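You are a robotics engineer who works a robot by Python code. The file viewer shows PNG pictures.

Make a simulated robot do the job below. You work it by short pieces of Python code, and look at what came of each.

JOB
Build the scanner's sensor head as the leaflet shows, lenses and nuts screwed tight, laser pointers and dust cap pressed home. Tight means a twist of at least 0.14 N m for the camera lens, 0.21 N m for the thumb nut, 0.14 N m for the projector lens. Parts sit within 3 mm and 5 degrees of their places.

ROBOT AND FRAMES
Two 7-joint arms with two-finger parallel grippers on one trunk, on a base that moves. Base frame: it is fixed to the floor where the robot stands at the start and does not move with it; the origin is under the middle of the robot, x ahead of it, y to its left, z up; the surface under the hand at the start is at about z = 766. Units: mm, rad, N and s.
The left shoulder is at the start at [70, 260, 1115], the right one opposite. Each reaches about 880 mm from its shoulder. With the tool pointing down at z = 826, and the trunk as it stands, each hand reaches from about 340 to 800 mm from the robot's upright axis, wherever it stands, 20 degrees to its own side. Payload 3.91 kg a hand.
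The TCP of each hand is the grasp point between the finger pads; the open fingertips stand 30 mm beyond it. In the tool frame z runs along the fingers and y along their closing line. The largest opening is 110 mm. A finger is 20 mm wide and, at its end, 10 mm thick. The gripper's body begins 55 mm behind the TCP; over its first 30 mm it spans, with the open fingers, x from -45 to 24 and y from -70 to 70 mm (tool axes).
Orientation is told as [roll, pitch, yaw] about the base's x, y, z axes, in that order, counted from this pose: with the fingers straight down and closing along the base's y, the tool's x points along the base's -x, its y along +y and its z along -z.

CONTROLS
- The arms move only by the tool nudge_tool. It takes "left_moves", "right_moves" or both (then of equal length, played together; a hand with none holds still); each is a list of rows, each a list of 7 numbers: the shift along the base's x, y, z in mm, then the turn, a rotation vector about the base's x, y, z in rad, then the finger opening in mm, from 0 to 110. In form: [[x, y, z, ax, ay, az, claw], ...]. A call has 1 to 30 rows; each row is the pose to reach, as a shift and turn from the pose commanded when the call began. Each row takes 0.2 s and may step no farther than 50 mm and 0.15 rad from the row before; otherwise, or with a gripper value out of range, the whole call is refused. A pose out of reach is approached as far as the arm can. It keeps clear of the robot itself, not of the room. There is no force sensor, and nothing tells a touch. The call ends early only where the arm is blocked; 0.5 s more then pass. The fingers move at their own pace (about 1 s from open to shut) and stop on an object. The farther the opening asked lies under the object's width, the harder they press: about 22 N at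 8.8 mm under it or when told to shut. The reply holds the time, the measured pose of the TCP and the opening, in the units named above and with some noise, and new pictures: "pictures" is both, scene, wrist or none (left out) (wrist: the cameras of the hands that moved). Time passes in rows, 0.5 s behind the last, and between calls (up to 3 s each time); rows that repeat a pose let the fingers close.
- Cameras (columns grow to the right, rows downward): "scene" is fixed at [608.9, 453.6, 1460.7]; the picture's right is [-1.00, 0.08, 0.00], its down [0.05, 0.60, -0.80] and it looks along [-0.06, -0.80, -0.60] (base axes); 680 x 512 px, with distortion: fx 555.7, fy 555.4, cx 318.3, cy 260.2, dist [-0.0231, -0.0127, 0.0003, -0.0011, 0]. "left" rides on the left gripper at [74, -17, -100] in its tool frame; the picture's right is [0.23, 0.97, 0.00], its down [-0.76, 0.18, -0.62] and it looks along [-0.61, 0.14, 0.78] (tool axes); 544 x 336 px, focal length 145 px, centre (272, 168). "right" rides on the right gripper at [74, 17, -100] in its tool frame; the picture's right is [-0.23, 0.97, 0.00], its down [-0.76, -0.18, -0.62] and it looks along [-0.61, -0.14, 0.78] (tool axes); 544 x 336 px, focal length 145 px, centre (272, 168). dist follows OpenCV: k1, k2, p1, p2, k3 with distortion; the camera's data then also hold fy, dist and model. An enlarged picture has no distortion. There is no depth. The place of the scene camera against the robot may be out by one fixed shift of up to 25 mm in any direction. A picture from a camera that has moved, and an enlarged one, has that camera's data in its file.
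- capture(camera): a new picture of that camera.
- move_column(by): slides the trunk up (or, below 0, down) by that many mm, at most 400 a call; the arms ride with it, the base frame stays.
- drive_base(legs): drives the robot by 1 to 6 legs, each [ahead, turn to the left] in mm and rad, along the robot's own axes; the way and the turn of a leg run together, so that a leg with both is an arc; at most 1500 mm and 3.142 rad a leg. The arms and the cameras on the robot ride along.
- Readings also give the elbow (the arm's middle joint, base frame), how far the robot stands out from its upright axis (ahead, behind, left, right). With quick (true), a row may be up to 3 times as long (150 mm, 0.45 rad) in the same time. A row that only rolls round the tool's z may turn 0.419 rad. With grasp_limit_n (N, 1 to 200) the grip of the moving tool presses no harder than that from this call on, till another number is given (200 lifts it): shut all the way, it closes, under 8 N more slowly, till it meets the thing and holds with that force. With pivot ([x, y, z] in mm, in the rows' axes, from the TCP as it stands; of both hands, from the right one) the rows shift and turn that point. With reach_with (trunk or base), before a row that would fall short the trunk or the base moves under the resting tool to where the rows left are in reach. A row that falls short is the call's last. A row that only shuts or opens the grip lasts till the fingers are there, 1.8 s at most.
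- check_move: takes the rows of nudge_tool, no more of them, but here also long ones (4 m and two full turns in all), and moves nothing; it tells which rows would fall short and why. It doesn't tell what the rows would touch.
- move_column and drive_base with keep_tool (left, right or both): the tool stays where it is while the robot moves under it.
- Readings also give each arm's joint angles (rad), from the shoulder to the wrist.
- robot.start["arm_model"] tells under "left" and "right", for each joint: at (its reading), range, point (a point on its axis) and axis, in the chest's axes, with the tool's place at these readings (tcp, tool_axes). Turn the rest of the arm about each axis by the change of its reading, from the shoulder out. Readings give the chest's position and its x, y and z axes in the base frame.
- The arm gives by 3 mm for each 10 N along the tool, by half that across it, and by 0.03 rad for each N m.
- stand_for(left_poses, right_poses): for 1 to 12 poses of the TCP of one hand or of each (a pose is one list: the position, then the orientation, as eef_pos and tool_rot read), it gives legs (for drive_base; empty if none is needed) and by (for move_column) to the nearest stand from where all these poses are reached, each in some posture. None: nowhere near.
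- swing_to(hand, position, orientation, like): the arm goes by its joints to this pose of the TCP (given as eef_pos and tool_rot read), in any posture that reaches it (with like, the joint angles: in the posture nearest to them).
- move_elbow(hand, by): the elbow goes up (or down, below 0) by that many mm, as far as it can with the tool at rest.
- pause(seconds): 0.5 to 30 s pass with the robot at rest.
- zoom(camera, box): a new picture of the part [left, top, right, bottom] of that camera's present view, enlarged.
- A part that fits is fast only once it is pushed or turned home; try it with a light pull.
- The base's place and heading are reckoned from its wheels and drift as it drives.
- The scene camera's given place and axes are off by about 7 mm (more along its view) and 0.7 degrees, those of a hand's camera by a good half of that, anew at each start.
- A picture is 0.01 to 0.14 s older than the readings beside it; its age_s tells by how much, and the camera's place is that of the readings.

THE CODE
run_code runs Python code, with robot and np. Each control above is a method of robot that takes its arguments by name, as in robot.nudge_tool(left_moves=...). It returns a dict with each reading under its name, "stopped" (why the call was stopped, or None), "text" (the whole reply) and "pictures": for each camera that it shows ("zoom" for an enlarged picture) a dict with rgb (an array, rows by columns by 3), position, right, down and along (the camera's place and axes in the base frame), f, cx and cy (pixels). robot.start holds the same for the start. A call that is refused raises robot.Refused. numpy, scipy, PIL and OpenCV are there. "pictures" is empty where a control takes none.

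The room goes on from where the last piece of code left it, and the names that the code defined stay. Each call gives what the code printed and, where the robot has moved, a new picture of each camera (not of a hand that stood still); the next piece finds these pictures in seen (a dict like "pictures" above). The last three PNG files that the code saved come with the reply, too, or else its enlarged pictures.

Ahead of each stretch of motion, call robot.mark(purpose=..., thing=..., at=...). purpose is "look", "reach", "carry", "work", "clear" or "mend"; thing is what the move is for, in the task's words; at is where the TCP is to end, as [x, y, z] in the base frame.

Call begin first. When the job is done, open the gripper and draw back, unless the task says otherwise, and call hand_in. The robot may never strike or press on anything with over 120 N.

Request:
begin()

```text
The code runs in /workdir/runs/start0.
t: 0.0
left_eef_pos: [317.2, 11.2, 1083.9]
left_tool_rot: [0.0, 0.002, 0.002]
left_width: 110.1
left_joint angles: [2.267, 0.077, -1.421, 2.126, -1.312, 0.679, -2.515]
left_elbow: [358.1, 256.0, 1360.0]
right_eef_pos: [473.5, -419.1, 1145.3]
right_tool_rot: [0.0, 0.001, 0.001]
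right_width: 110.0
right_joint angles: [-0.393, 2.56, 0.475, 1.656, -1.299, 0.862, 2.231]
right_elbow: [222.2, -456.0, 1404.5]
trunk travel left (down, up): [-625.0, 315.0]
robot x, y, heading: [-1.4, -2.1, -0.007]
stands out: [528.0, 284.0, 331.0, 538.0]
chest position: [0.0, -0.6, 1114.3]
chest axes: [[1.0, 0.0, -0.0001], [0.0, 1.0, 0.0002], [0.0001, -0.0002, 1.0]]
at 0 s; pictures: scene, right, left
```

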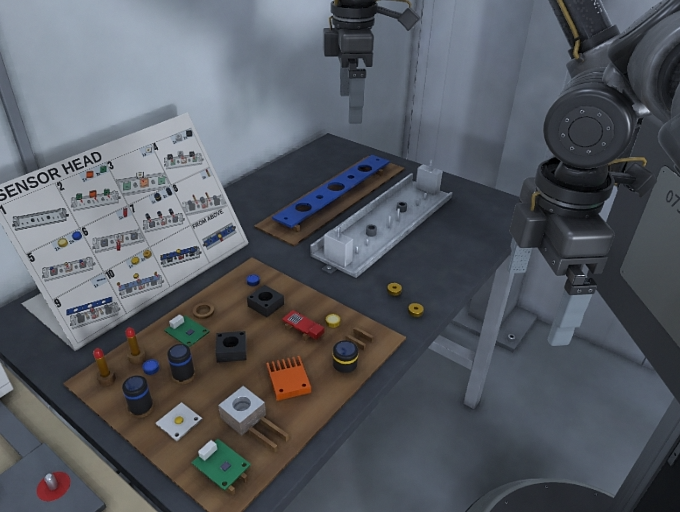

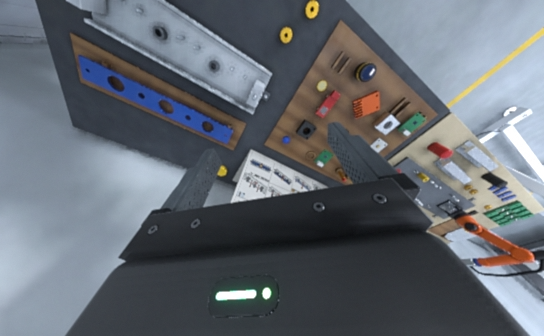

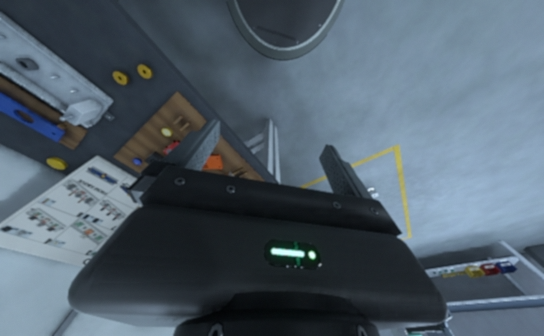

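```python
from PIL import Image
import os, json
print(os.getcwd())
def save(p,name):
    Image.fromarray(p['rgb']).save(name)
for k,v in robot.start.items():
    if k not in('pictures',): print(k, str(v)[:1500])
r=robot.zoom(camera='scene',box=[0,100,260,360])
p=r['pictures']['zoom']; print(p['rgb'].shape,{k:v for k,v in p.items() if k!='rgb'})
save(p,'leaf.png')
```

```text
/workdir/runs/start0
stopped None
text t: 0.0
left_eef_pos: [317.2, 11.2, 1083.9]
left_tool_rot: [0.0, 0.002, 0.002]
left_width: 110.1
left_joint angles: [2.267, 0.077, -1.421, 2.126, -1.312, 0.679, -2.515]
left_elbow: [358.1, 256.0, 1360.0]
right_eef_pos: [473.5, -419.1, 1145.3]
right_tool_rot: [0.0, 0.001, 0.001]
right_width: 110.0
right_joint angles: [-0.393, 2.56, 0.475, 1.656, -1.299, 0.862, 2.231]
right_elbow: [222.2, -456.0, 1404.5]
trunk travel left (down, up): [-625.0, 315.0]
robot x, y, heading: [-1.4, -2.1, -0.007]
stands out: [528.0, 284.0, 331.0, 538.0]
chest position: [0.0, -0.6, 1114.3]
chest axes: [[1.0, 0.0, -0.0001], [0.0, 1.0, 0.0002], [0.0001, -0.0002, 1.0]]
t 0.0
left_eef_pos [317.2, 11.2, 1083.9]
left_tool_rot [0.0, 0.002, 0.002]
left_width 110.1
left_joint angles [2.267, 0.077, -1.421, 2.126, -1.312, 0.679, -2.515]
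left_elbow [358.1, 256.0, 1360.0]
right_eef_pos [473.5, -419.1, 1145.3]
right_tool_rot [0.0, 0.001, 0.001]
right_width 110.0
right_joint angles [-0.393, 2.56, 0.475, 1.656, -1.299, 0.862, 2.231]
right_elbow [222.2, -456.0, 1404.5]
trunk travel left (down, up) [-625.0, 315.0]
robot x, y, heading [-1.4, -2.1, -0.007]
stands out [528.0, 284.0, 331.0, 538.0]
chest position [0.0, -0.6, 1114.3]
chest axes [[1.0, 0.0, -0.0001], [0.0, 1.0, 0.0002], [0.0001, -0.0002, 1.0]]
arm_model {'left': {'at': [2.26631, 0.07627, -1.42157, 2.12633, -1.31231, 0.67928, -2.51537], 'range': [[-1.15192, 2.96706], [-0.40143, 2.56563], [-2.56563, 2.56563], [0.03491, 2.51327], [-1.46608, 1.46608], [-2.00713, 2.00713], [-3.00197, 3.00197]], 'point': [[69.8, 188.0, 0.1], [69.8, 260.3, 0.0], [156.7, 269.0, 72.6], [358.3, 258.6, 246.9], [276.8, 40.7, 220.2], [316.3, 12.2, 159.9], [316.3, 12.2, 104.9]], 'axis': [[0.0, -1.0, 0.0002], [-0.6409, 0.0001, 0.7676], [-0.7654, -0.0762, -0.639], [0.6425, -0.1484, -0.7518], [-0.6305, 0.4552, -0.6287], [0.5853, 0.8108, 0.0001], [-0.0005, 0.0002, 1.0]], 'slides': [False, False, False, False, False, False, False], 'tcp': [316.4, 12.2, -30.1], 'tool_axes': [[-1.0, -0.0009, -0.0005], [-0.0009, 1.0, -0.0002], [0.0005, -0.0002, -1.0]]}, 'right': {'at': [-0.3934, 2.56005, 0.47473, 1.65684, -1.29835, 0.86219, 2.22983], 'range': [[-1.15192, 2.96706], [-0.40143, 2.56563], [-2.56563, 2.56563], [0.03491, 2.51327], [-1.46608, 1.46608], [-2.00713, 2.00713], [-3.00197, 3.00197]], 'point': [[69.8, -187.6, 0.1], [69.8, -260.0, 0.1], [106.2, -322.3, 87.8], [219.4, -456.0, 288.8], [437.6, -372.7, 271.8], [473.6, -419.2, 221.4], [473.7, -419.3, 166.4]], 'axis': [[0.0, -1.0, 0.0002], [-0.9237, 0.0001, 0.3831], [0.3201, -0.5492, 0.7719], [-0.235, 0.7433, 0.6263], [0.3978, -0.5144, 0.7597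], [0.791, 0.6119, 0.0002], [0.0005, -0.0004, -1.0]], 'slides': [False, False, False, False, False, False, False], 'tcp': [473.7, -419.3, 31.4], 'tool_axes': [[-1.0, 0.0007, -0.0
(513, 680, 3) {'position': array([ 608.9,  453.6, 1460.7]), 'right': array([-0.997 ,  0.0772,  0.    ]), 'down': array([ 0.0465,  0.6001, -0.7986]), 'along': array([-0.0616, -0.7962, -0.6019]), 'f': 1085.3, 'cx': 710.9, 'cy': 316.6, 'age_s': 0.101}
at 0 s; pictures: leaf.png
```

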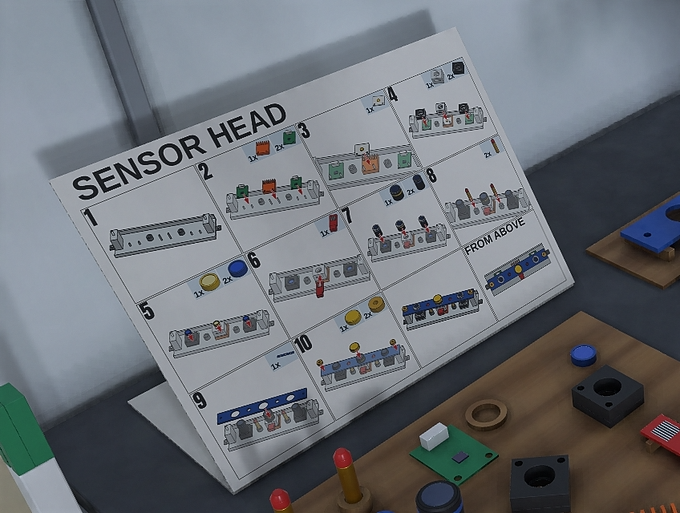

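```python
def zoom(cam,box,name=None):
    r=robot.zoom(camera=cam,box=[float(b) for b in box]); p=r['pictures']['zoom']
    if name: save(p,name)
    return p
zs=[]
z1=zoom('scene',[0,175,113,260],'l1.png')
z2=zoom('scene',[90,125,203,210],'l2.png')
z3=zoom('scene',[20,220,133,305],'l3.png')
```

```text
at 0 s; pictures: l1.png, l2.png, l3.png
```

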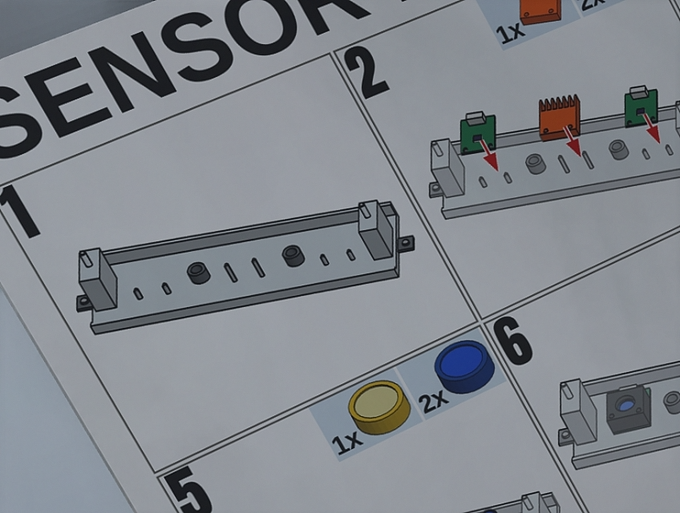

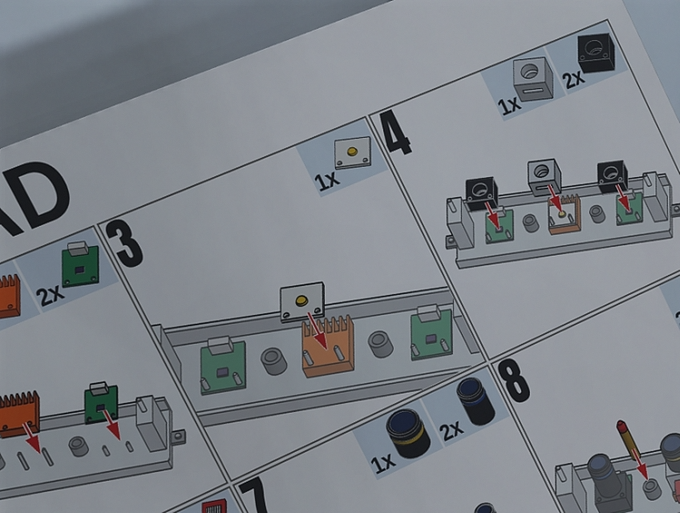

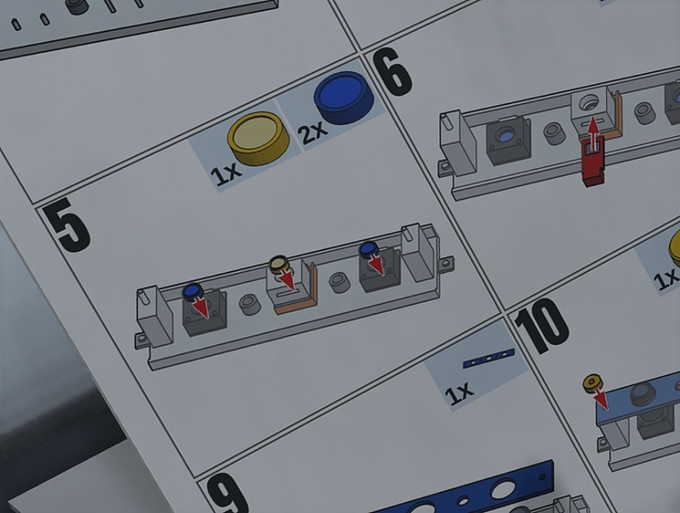

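```python
import cv2
S=robot.start['pictures']['scene']
print({k:v for k,v in S.items() if k!='rgb'})
def ray(p,u,v):
    if 'dist' in p and p.get('dist') is not None:
        K=np.array([[p['f'],0,p['cx']],[0,p.get('fy',p['f']),p['cy']],[0,0,1]],float)
        x,y=cv2.undistortPoints(np.array([[[u,v]]],float),K,np.array(p['dist'],float))[0,0]
    else:
        x=(u-p['cx'])/p['f']; y=(v-p['cy'])/p['f']
    d=np.array(p['right'])*x+np.array(p['down'])*y+np.array(p['along'])
    return d/np.linalg.norm(d)
def onz(p,u,v,z):
    d=ray(p,u,v); o=np.array(p['position'],float)
    return o+d*(z-o[2])/d[2]
def proj(p,P):
    P=np.asarray(P,float)-np.array(p['position'])
    x=P@np.array(p['right']);y=P@np.array(p['down']);z=P@np.array(p['along'])
    x=x/z;y=y/z
    if p.get('dist') is not None:
        k1,k2,p1,p2,k3=p['dist']; r2=x*x+y*y
        g=1+k1*r2+k2*r2**2+k3*r2**3
        x,y=x*g+2*p1*x*y+p2*(r2+2*x*x), y*g+p1*(r2+2*y*y)+2*p2*x*y
    return np.stack([x*p['f']+p['cx'],y*p.get('fy',p['f'])+p['cy']],-1)
def tiles(cam,box,w=113,h=85):
    out=[]
    x=box[0]
    while True:
        y=box[1]
        while True:
            out.append(zoom(cam,[x,y,x+w,y+h]))
            if y+h>=box[3]: break
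            y=min(y+h-10,box[3]-h)
        if x+w>=box[2]: break
        x=min(x+w-10,box[2]-w)
    return out
def mosaic(ps,G):
    H,W=G.shape[:2]; out=np.zeros((H,W,3),np.float32); best=np.full((H,W),-1e9)
    for p in ps:
        uv=proj(p,G.reshape(-1,3)).reshape(H,W,2).astype(np.float32)
        h,w=p['rgb'].shape[:2]
        m=np.minimum(np.minimum(uv[...,0],w-1-uv[...,0]),np.minimum(uv[...,1],h-1-uv[...,1]))
        im=cv2.remap(p['rgb'],uv[...,0],uv[...,1],cv2.INTER_CUBIC)
        k=(m>best)&(m>=0); out[k]=im[k]; best[k]=m[k]
    return out.astype(np.uint8)
LT=tiles('scene',[0,100,260,360])
# corners in first zoom
p0=p
c=[(52,180),(459,27),(574,283),(234,494)]
A=onz(p0,*c[3],768);B=onz(p0,*c[2],768)
print(A,B,np.linalg.norm(A-B))
# top corners: plane through AB with tilt so the rect is right
e=(B-A)/np.linalg.norm(B-A); o=p0['position']
def hit(u,v,Q):
    d=ray(p0,u,v); return o+d*((Q-o)@e)/(d@e)
D=hit(*c[0],A);C=hit(*c[1],B);print(D,C,np.linalg.norm(D-A),np.linalg.norm(C-B))
```

```text
{'position': array([ 608.9,  453.6, 1460.7]), 'right': array([-0.997 ,  0.0772,  0.    ]), 'down': array([ 0.0465,  0.6001, -0.7986]), 'along': array([-0.0616, -0.7962, -0.6019]), 'f': 555.7, 'cx': 318.3, 'cy': 260.2, 'fy': 555.4, 'dist': array([-0.0231, -0.0127,  0.0003, -0.0011,  0.    ]), 'model': 'radial', 'age_s': 0.101}
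[ 972.16161412 -238.71752709  768.        ] [ 684.17630838 -535.94681603  768.        ] 413.8608299003857
[1069.43100628 -332.96179131 1031.38321503] [ 784.4680378  -633.11942128 1027.01234905] 296.1655515927226 294.2589729514764
at 0 s; pictures: 015_zoom.png, 016_zoom.png, 017_zoom.png
```

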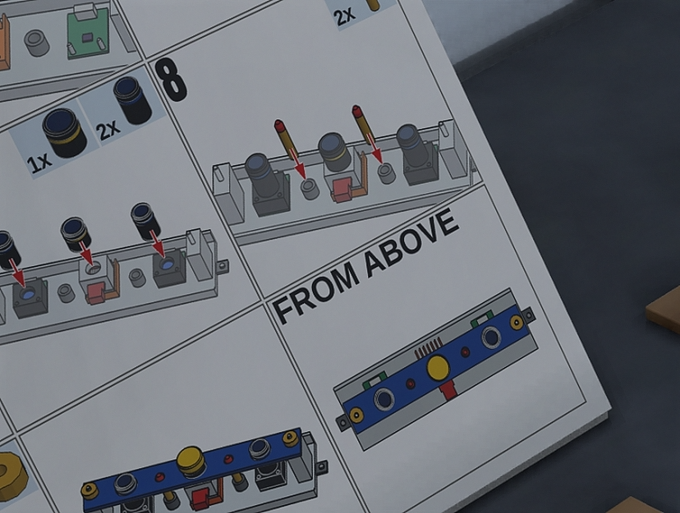

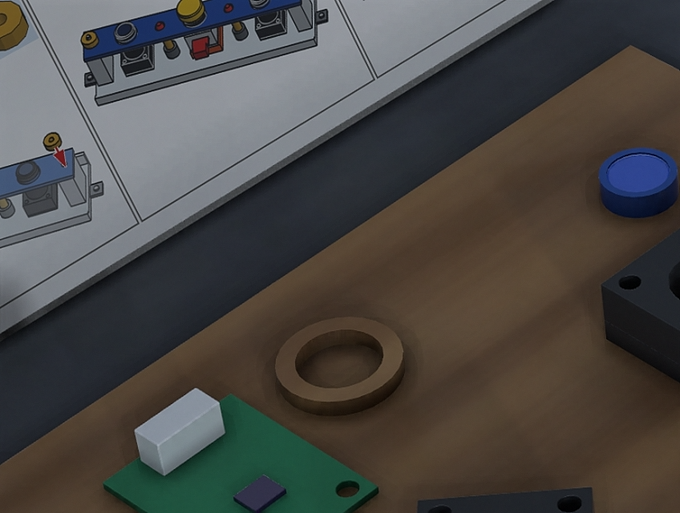

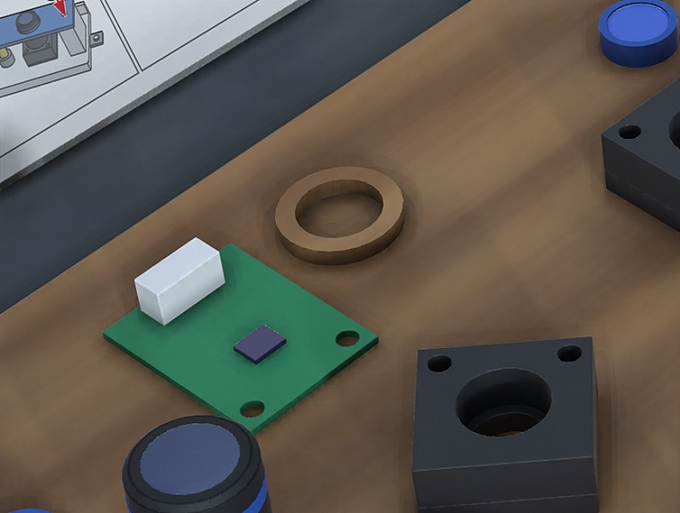

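```python
W,H=2400,1700
uu,vv=np.meshgrid(np.linspace(0,1,W),np.linspace(0,1,H))
G=(D[None,None]*(1-uu[...,None])+C*uu[...,None])*(1-vv[...,None])+(A*(1-uu[...,None])+B*uu[...,None])*vv[...,None]
M=mosaic(LT,G)
M=np.clip(M.astype(float)*1.7,0,255).astype(np.uint8)
Image.fromarray(M).save('leaf_full.png')
Image.fromarray(M[150:1200,:1220]).save('lfa.png')
Image.fromarray(M[150:1200,1180:]).save('lfb.png')
Image.fromarray(M[1150:,:]).save('lfc.png')
```

```text
at 0 s; pictures: lfa.png, lfb.png
```

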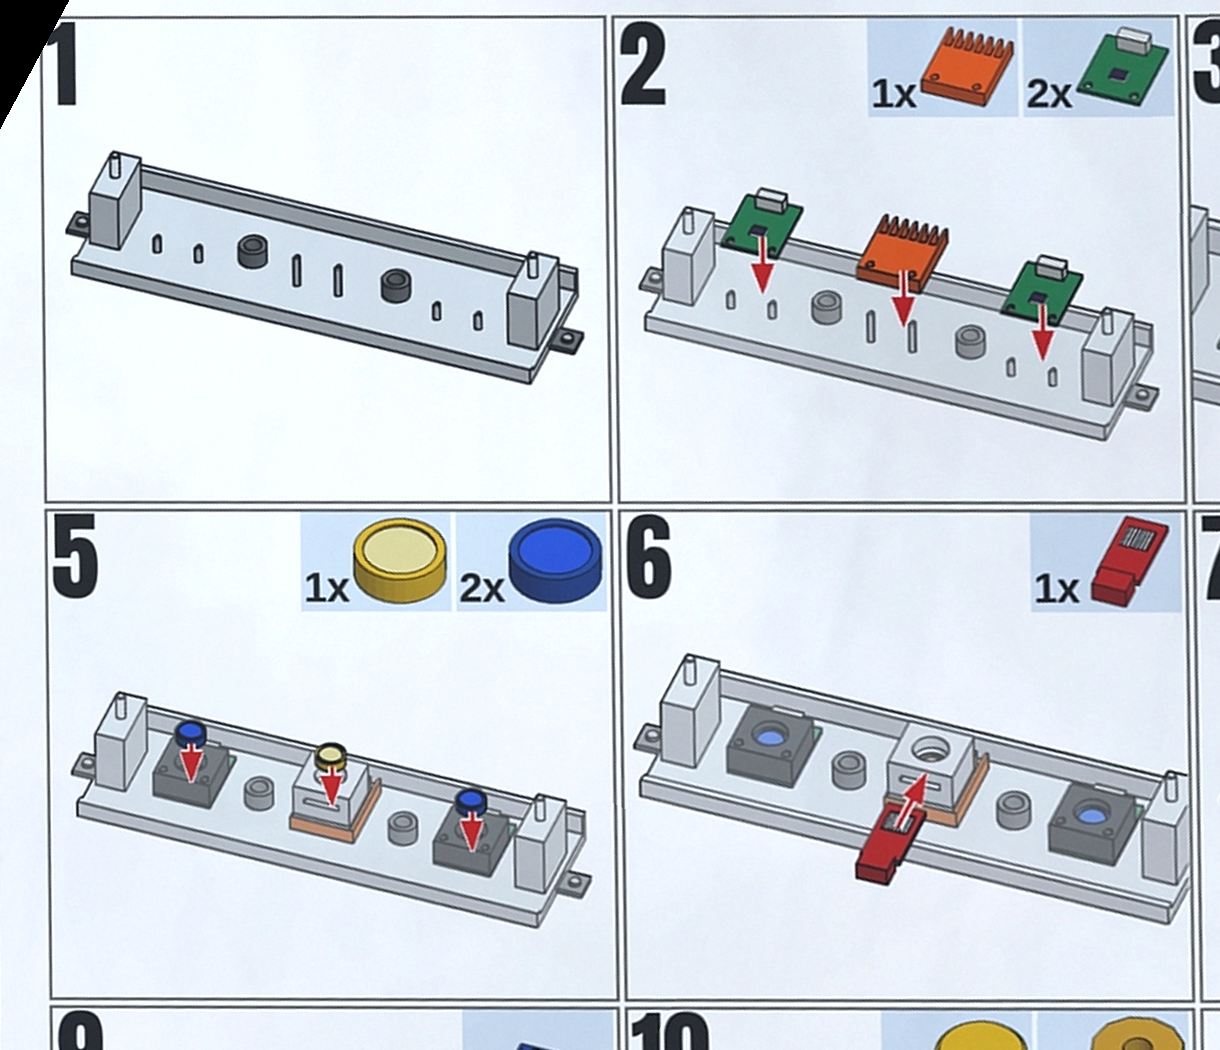

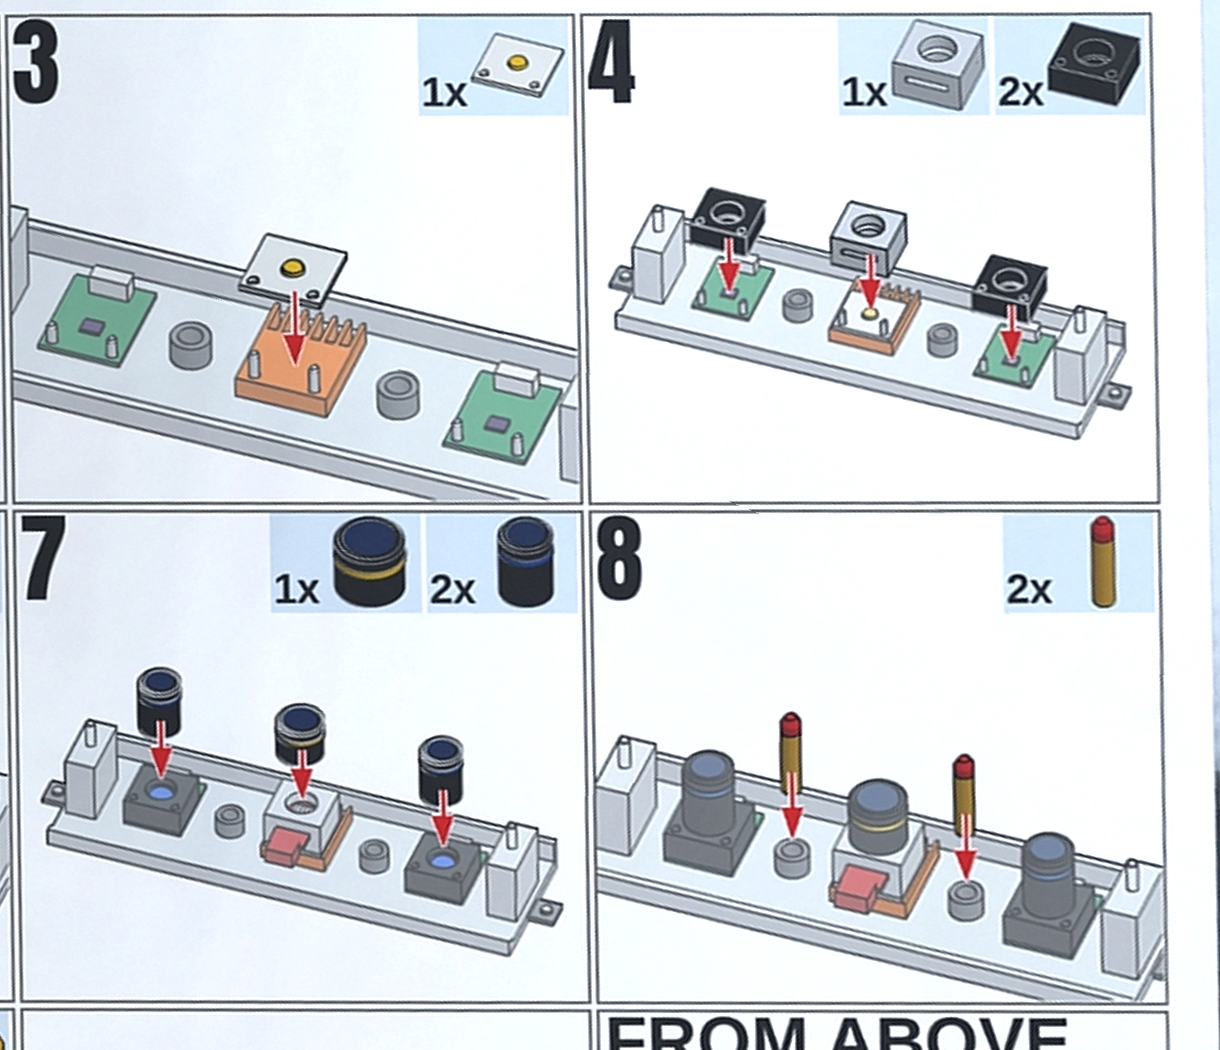

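```python
Image.fromarray(M[1150:,:1220]).save('lfc.png')
Image.fromarray(M[1150:,1180:]).save('lfd.png')
```

```text
at 0 s; pictures: lfc.png, lfd.png
```

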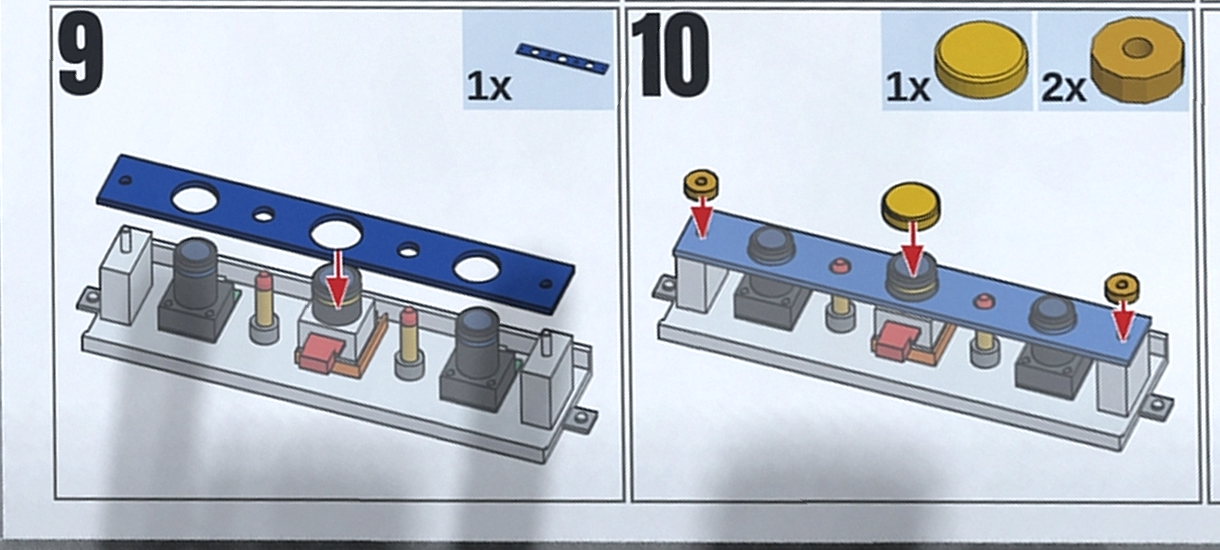

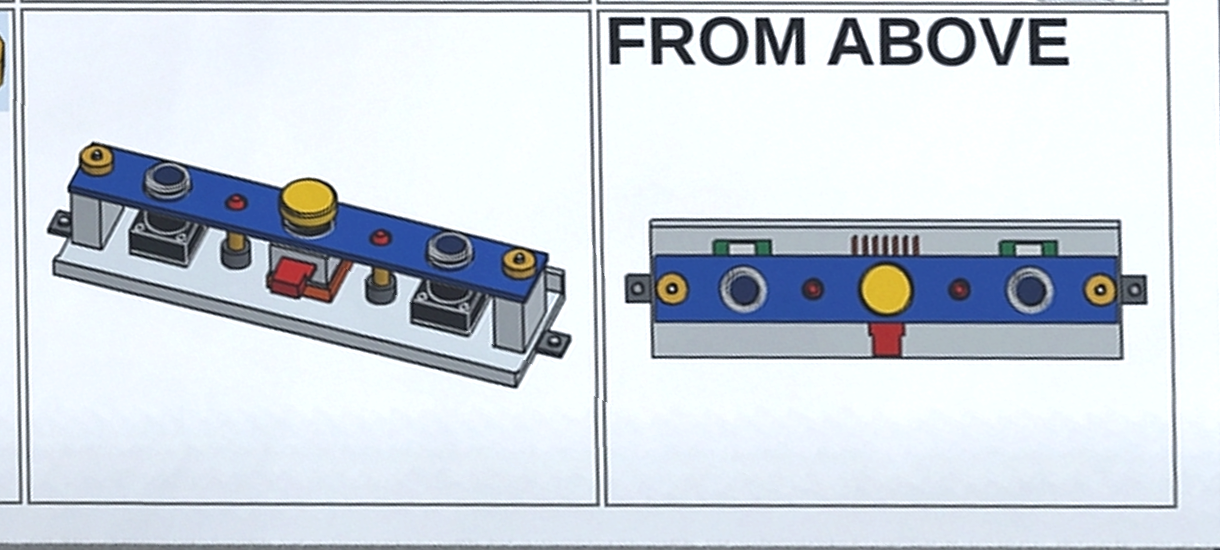

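```python
ST=tiles('scene',[55,130,475,512])
print(len(ST))
def vcam(p,box,s):
    # virtual undistorted camera with same axes
    q=dict(position=np.array(p['position']),right=np.array(p['right']),down=np.array(p['down']),along=np.array(p['along']),f=p['f']*s,cx=(p['cx']-box[0])*s,cy=(p['cy']-box[1])*s)
    W=int((box[2]-box[0])*s);H=int((box[3]-box[1])*s)
    u,v=np.meshgrid(np.arange(W),np.arange(H))
    G=q['position']+1000*(q['along']+((u-q['cx'])/q['f'])[...,None]*q['right']+((v-q['cy'])/q['f'])[...,None]*q['down'])
    return q,G
def gain(im,g=1.5): return np.clip(im.astype(float)*g,0,255).astype(np.uint8)
qa,G=vcam(S,[55,250,255,450],6); qa['rgb']=gain(mosaic(ST,G)); save(qa,'ta.png')
qb,G=vcam(S,[170,250,430,512],5); qb['rgb']=gain(mosaic(ST,G)); save(qb,'tb.png')
qc,G=vcam(S,[250,135,470,290],6); qc['rgb']=gain(mosaic(ST,G),1.3); save(qc,'tc.png')
```

```text
20
at 0 s; pictures: ta.png, tb.png, tc.png
```

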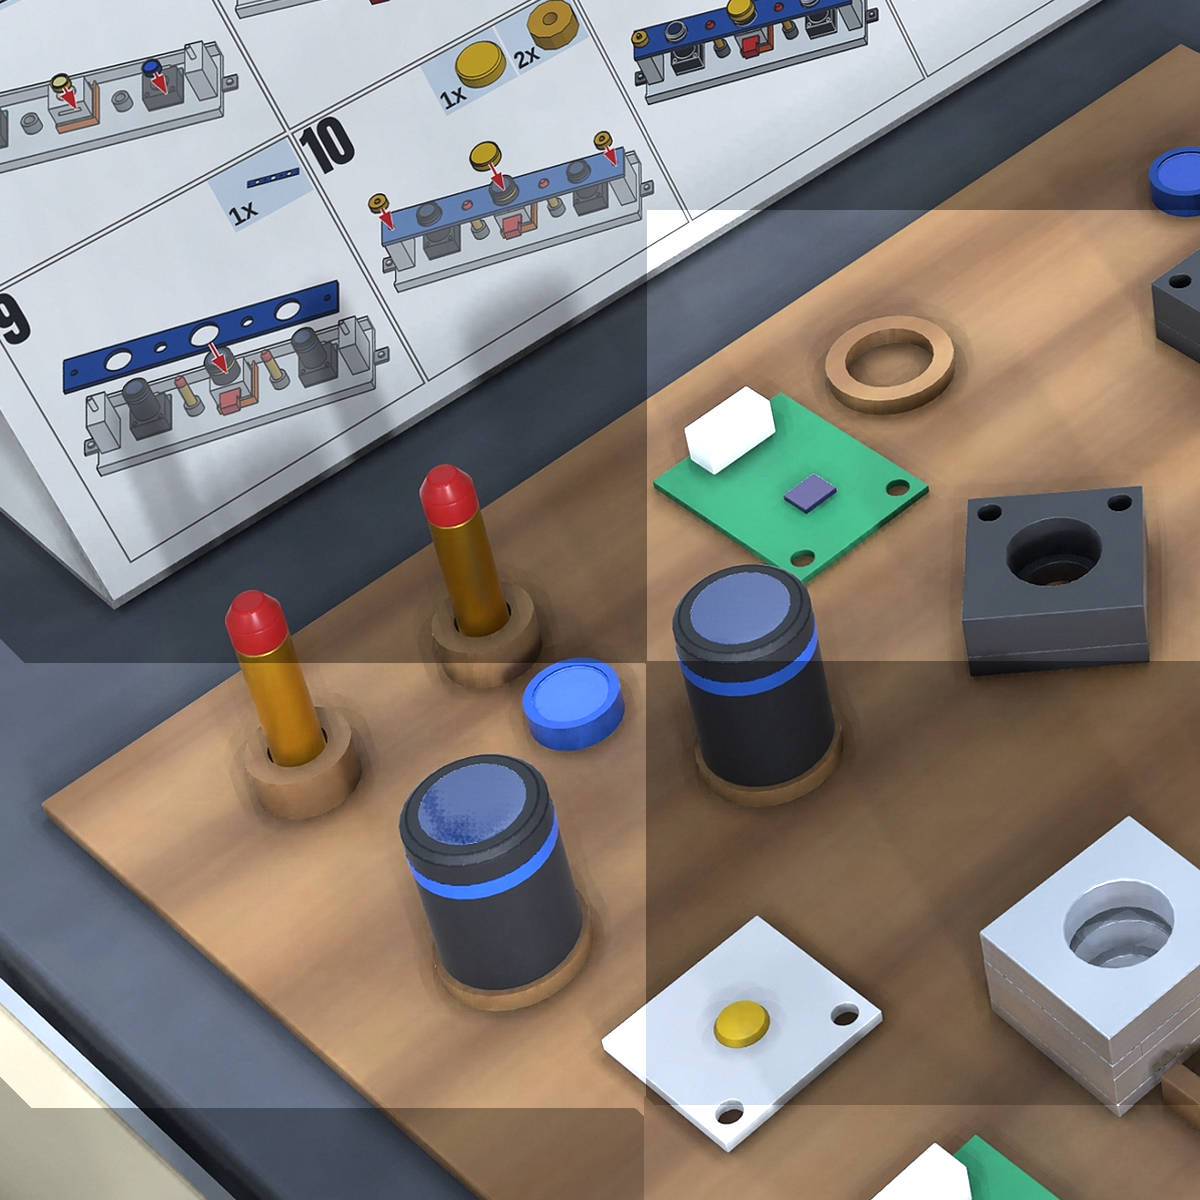

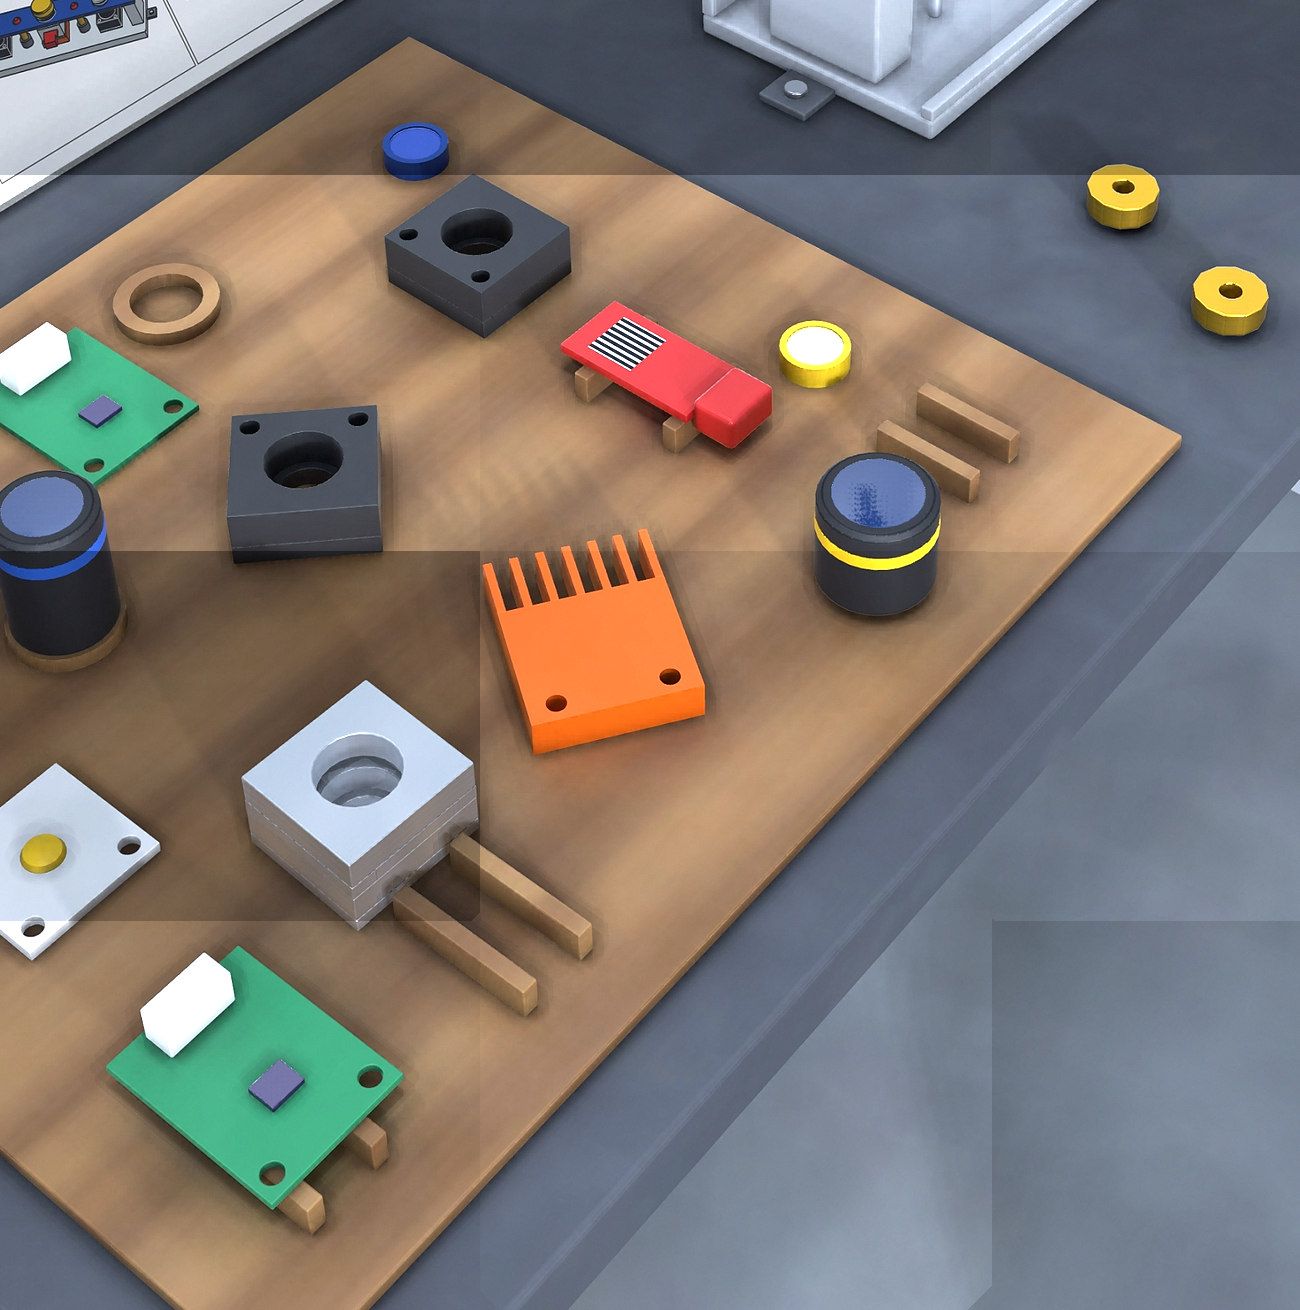

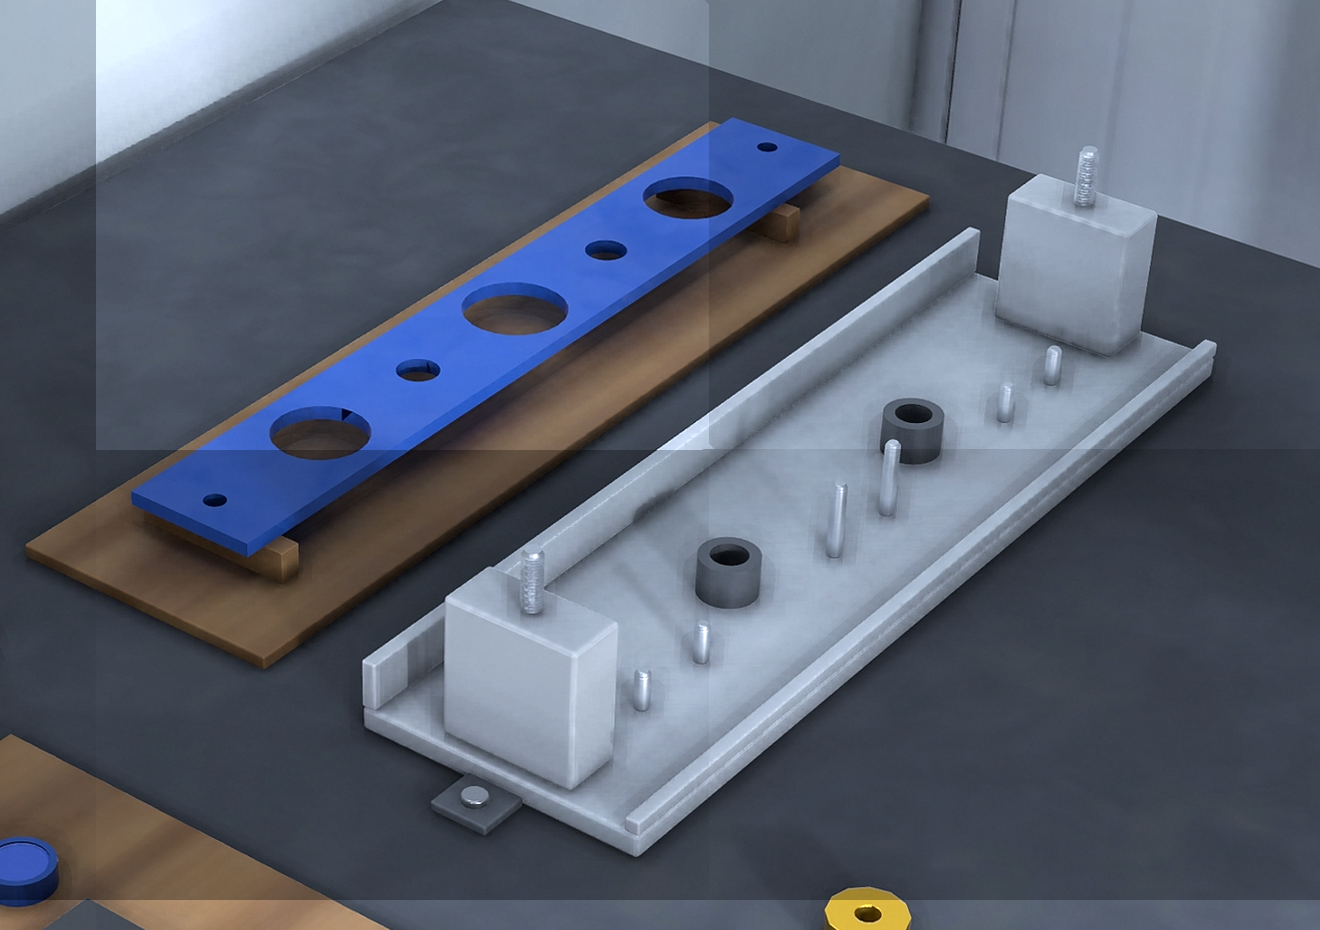

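```python
R0=robot.start['pictures']['right'];L0=robot.start['pictures']['left']
print({k:v for k,v in R0.items() if k!='rgb'})
print({k:v for k,v in L0.items() if k!='rgb'})
za=zoom('right',[60,0,300,190],'ra.png')
zb=zoom('right',[260,0,460,200],'rb.png')
zc=zoom('left',[0,30,240,200],'lc.png')
print({k:v for k,v in za.items() if k!='rgb'},za['rgb'].shape)
```

```text
{'position': array([ 401.3, -403. , 1245.9]), 'right': array([ 2.269e-01,  9.739e-01, -1.000e-04]), 'down': array([ 0.7613, -0.1774,  0.6237]), 'along': array([ 0.6074, -0.1416, -0.7817]), 'f': 145.4, 'cx': 272.0, 'cy': 168.0, 'age_s': 0.032}
{'position': array([ 242.5,   -5.7, 1185.8]), 'right': array([-0.2288,  0.9734, -0.0011]), 'down': array([0.7624, 0.1799, 0.6216]), 'along': array([ 0.6053,  0.1414, -0.7833]), 'f': 145.4, 'cx': 272.0, 'cy': 168.0, 'age_s': 0.034}
{'position': array([ 401.3, -403. , 1245.9]), 'right': array([ 2.269e-01,  9.739e-01, -1.000e-04]), 'down': array([ 0.7613, -0.1774,  0.6237]), 'along': array([ 0.6074, -0.1416, -0.7817]), 'f': 257.1, 'cx': 434.7, 'cy': 297.1, 'age_s': 0.032} (336, 544, 3)
at 0 s; pictures: ra.png, rb.png, lc.png
```

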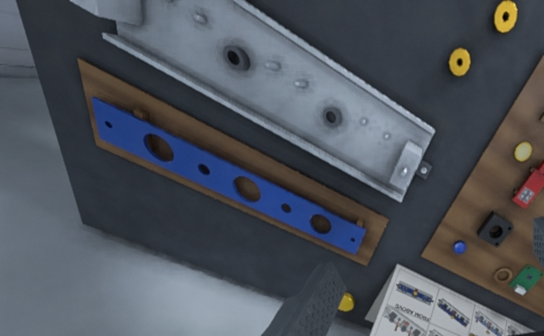

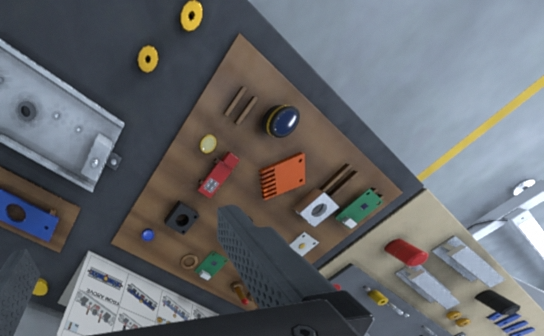

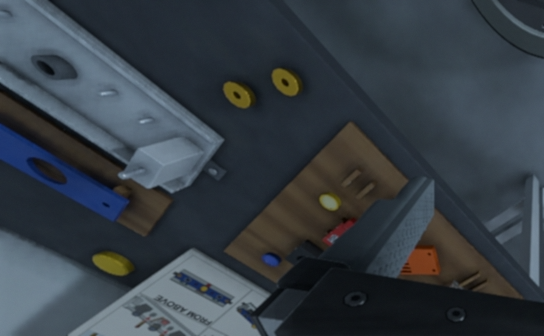

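```python
RT=tiles('right',[30,0,460,230],w=110,h=68)
LTw=tiles('left',[0,20,250,200],w=110,h=68)
th=np.deg2rad(-44)
fw=np.array([np.cos(th),np.sin(th),0]); lf=np.array([-np.sin(th),np.cos(th),0])
def ortho(ps,c,w,h,s,z,fw=fw,lf=lf):
    W=int(w*s);H=int(h*s)
    u,v=np.meshgrid((np.arange(W)-W/2)/s,(np.arange(H)-H/2)/s)
    G=np.array([c[0],c[1],z])+(-u)[...,None]*lf+(-v)[...,None]*fw
    return mosaic(ps,G)
def grid(im,c,w,h,s,step=100):
    im=im.copy(); c=np.array([c[0],c[1],0]); f0=c@fw; l0=c@lf
    for f in np.arange(np.ceil((f0-h/2)/step)*step,f0+h/2,step):
        y=int((h/2-(f-f0))*s); cv2.line(im,(0,y),(im.shape[1],y),(255,255,0),1); cv2.putText(im,str(int(f)),(2,y-2),0,0.5,(255,255,0))
    for l in np.arange(np.ceil((l0-w/2)/step)*step,l0+w/2,step):
        x=int((w/2-(l-l0))*s); cv2.line(im,(x,0),(x,im.shape[0]),(255,255,0),1); cv2.putText(im,str(int(l)),(x+2,12),0,0.5,(255,255,0))
    return im
cc=[620,-400]
for n,ps in(('os',ST+LT+[S]),('or',RT+[R0]),('ol',LTw+[L0])):
    Image.fromarray(grid(gain(ortho(ps,cc,1200,800,1.1,770),1.4),cc,1200,800,1.1)).save(n+'.png')
```

```text
at 0 s; pictures: os.png, or.png, ol.png
```

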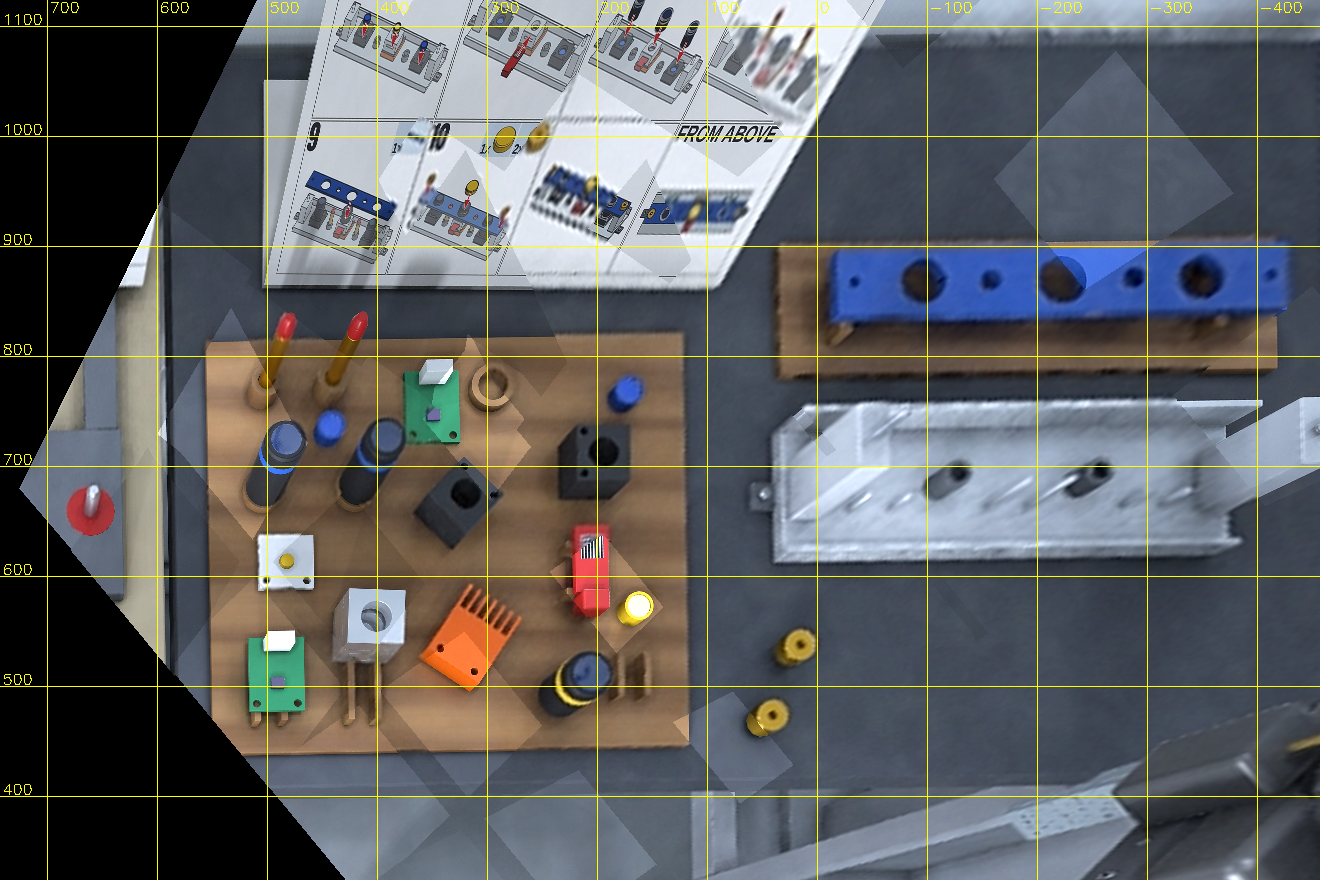

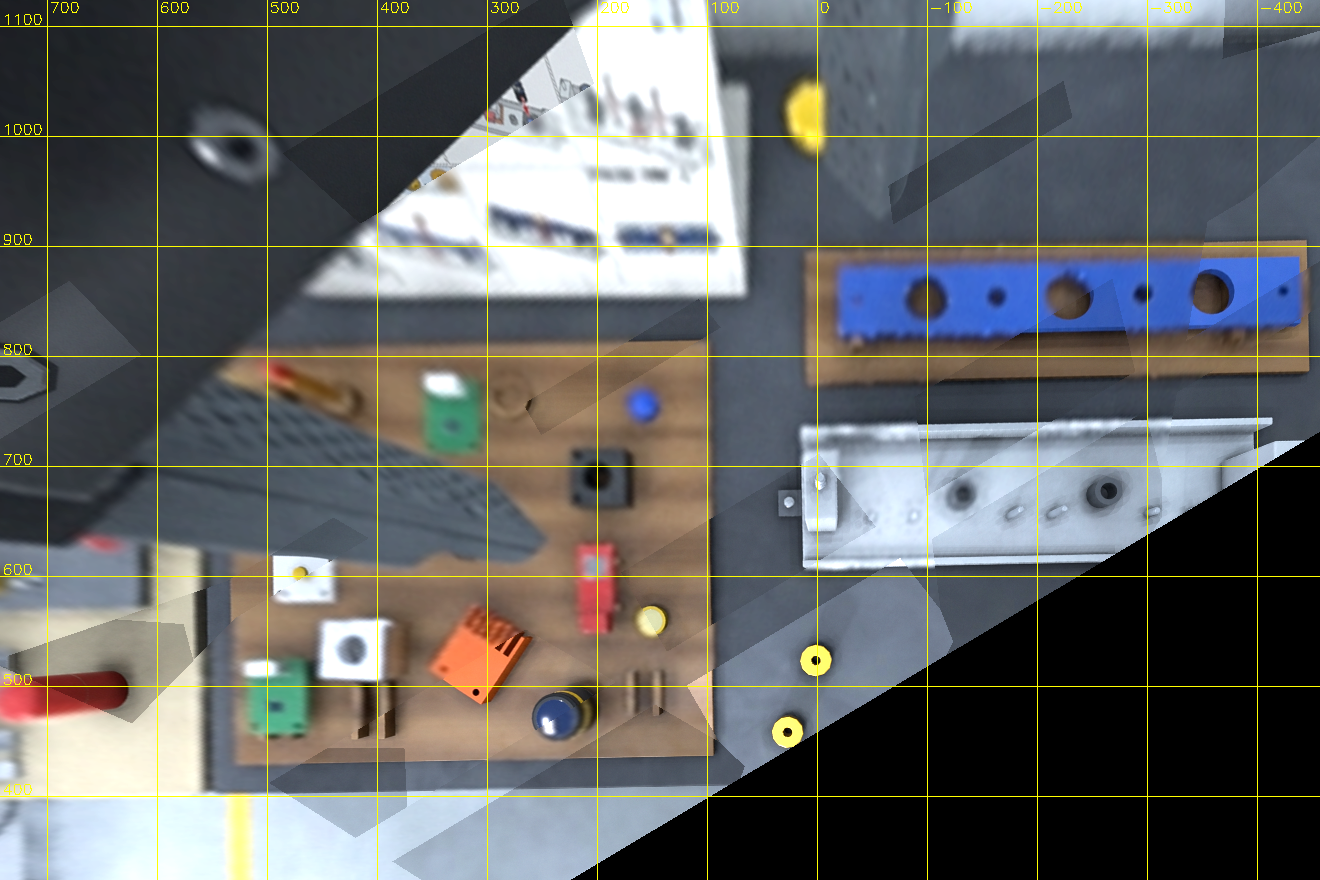

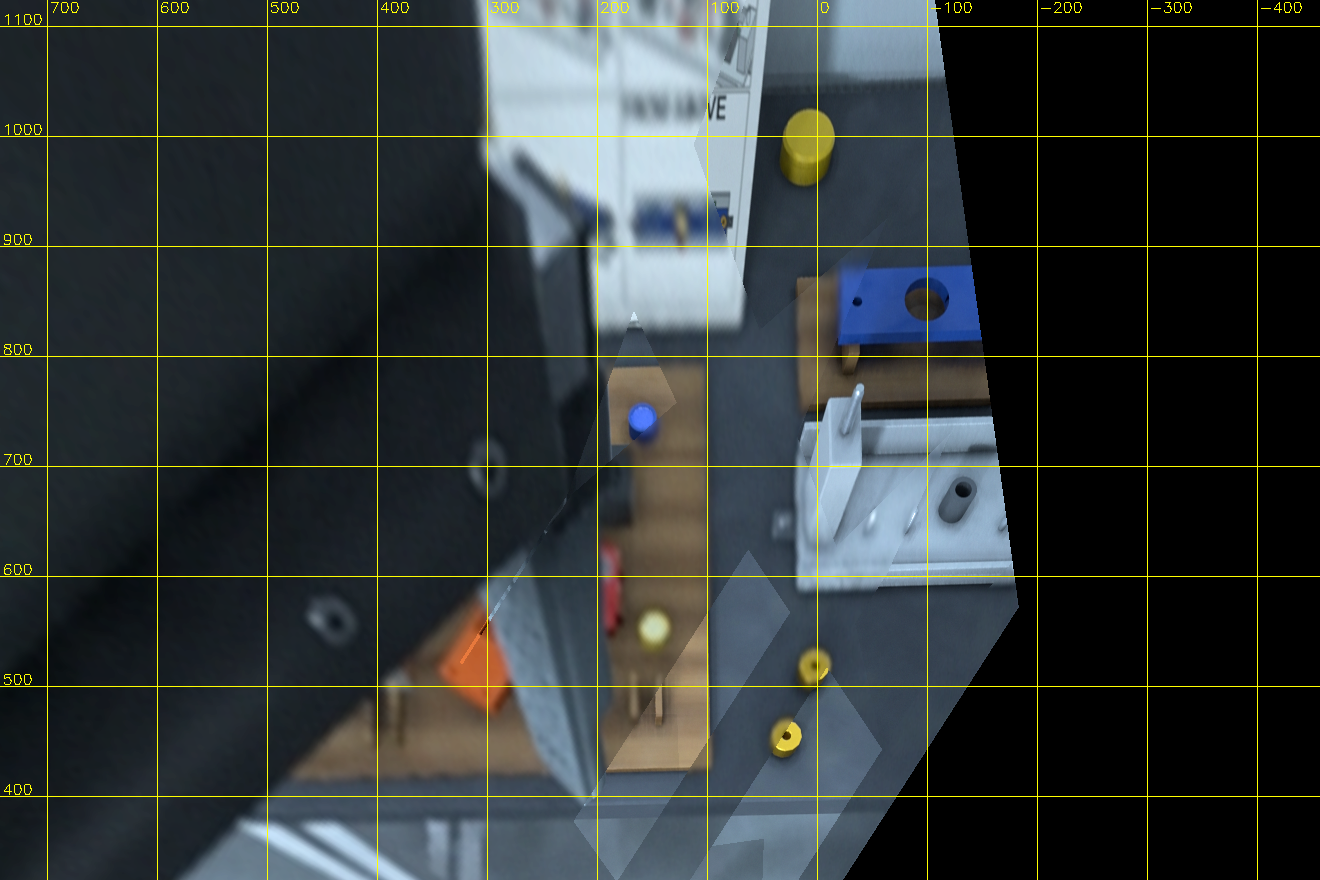

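```python
from scipy.spatial.transform import Rotation as Rot
from scipy.optimize import least_squares
AM=robot.start['arm_model']
print(AM['right'])
def B(f,l,z): return fw*f+lf*l+np.array([0,0,z])
def FL(P): P=np.asarray(P,float); return np.stack([P@fw,P@lf,P[...,2]],-1)
poses={'boardA':(505,470,800,0),'boardB':(750,330,800,0),'sink':(530,295,800,-35),'laser':(765,485,850,0),'nut':(458,28,800,0),'chL':(670,-5,870,0),'chR':(670,-375,870,0),'chRlow':(670,-320,805,0),'plate':(840,-220,810,0),'cap':(985,10,800,0)}
def pl(k):
    f,l,z,y=poses[k]; return list(B(f,l,z))+[0,0,th+np.deg2rad(y)]
r=robot.stand_for(right_poses=[pl(k) for k in poses if k!='cap']); print(r['text'])
r=robot.stand_for(right_poses=[pl(k) for k in poses]); print(r['text'])
r=robot.stand_for(left_poses=[pl(k) for k in poses if k!='cap']); print(r['text'])
LF=tiles('left',[200,0,544,336],w=180,h=111)
cc=[300,100]
Image.fromarray(grid(gain(ortho(LF+[L0],cc,2400,1800,0.5,0),1.2),cc,2400,1800,0.5,200)).save('fl.png')
Image.fromarray(grid(gain(ortho([S],cc,2400,1800,0.5,0),1.2),cc,2400,1800,0.5,200)).save('fs.png')
z=zoom('right',[380,0,544,200],'rr.png')
```

```text
{'at': [-0.3934, 2.56005, 0.47473, 1.65684, -1.29835, 0.86219, 2.22983], 'range': [[-1.15192, 2.96706], [-0.40143, 2.56563], [-2.56563, 2.56563], [0.03491, 2.51327], [-1.46608, 1.46608], [-2.00713, 2.00713], [-3.00197, 3.00197]], 'point': [[69.8, -187.6, 0.1], [69.8, -260.0, 0.1], [106.2, -322.3, 87.8], [219.4, -456.0, 288.8], [437.6, -372.7, 271.8], [473.6, -419.2, 221.4], [473.7, -419.3, 166.4]], 'axis': [[0.0, -1.0, 0.0002], [-0.9237, 0.0001, 0.3831], [0.3201, -0.5492, 0.7719], [-0.235, 0.7433, 0.6263], [0.3978, -0.5144, 0.7597], [0.791, 0.6119, 0.0002], [0.0005, -0.0004, -1.0]], 'slides': [False, False, False, False, False, False, False], 'tcp':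 [473.7, -419.3, 31.4], 'tool_axes': [[-1.0, 0.0007, -0.0005], [0.0007, 1.0, -0.0004], [0.0005, -0.0004, -1.0]]}
legs: [[0.0, -0.197], [382.4, 0.0], [0.0, 0.197]]
by: 200.0
legs: [[0.0, -0.197], [382.4, 0.0], [0.0, 0.197]]
by: 200.0
legs: [[0.0, -1.19], [403.9, 0.0], [0.0, 0.143]]
by: 200.0
at 0 s; pictures: scene, fl.png, fs.png, rr.png
```

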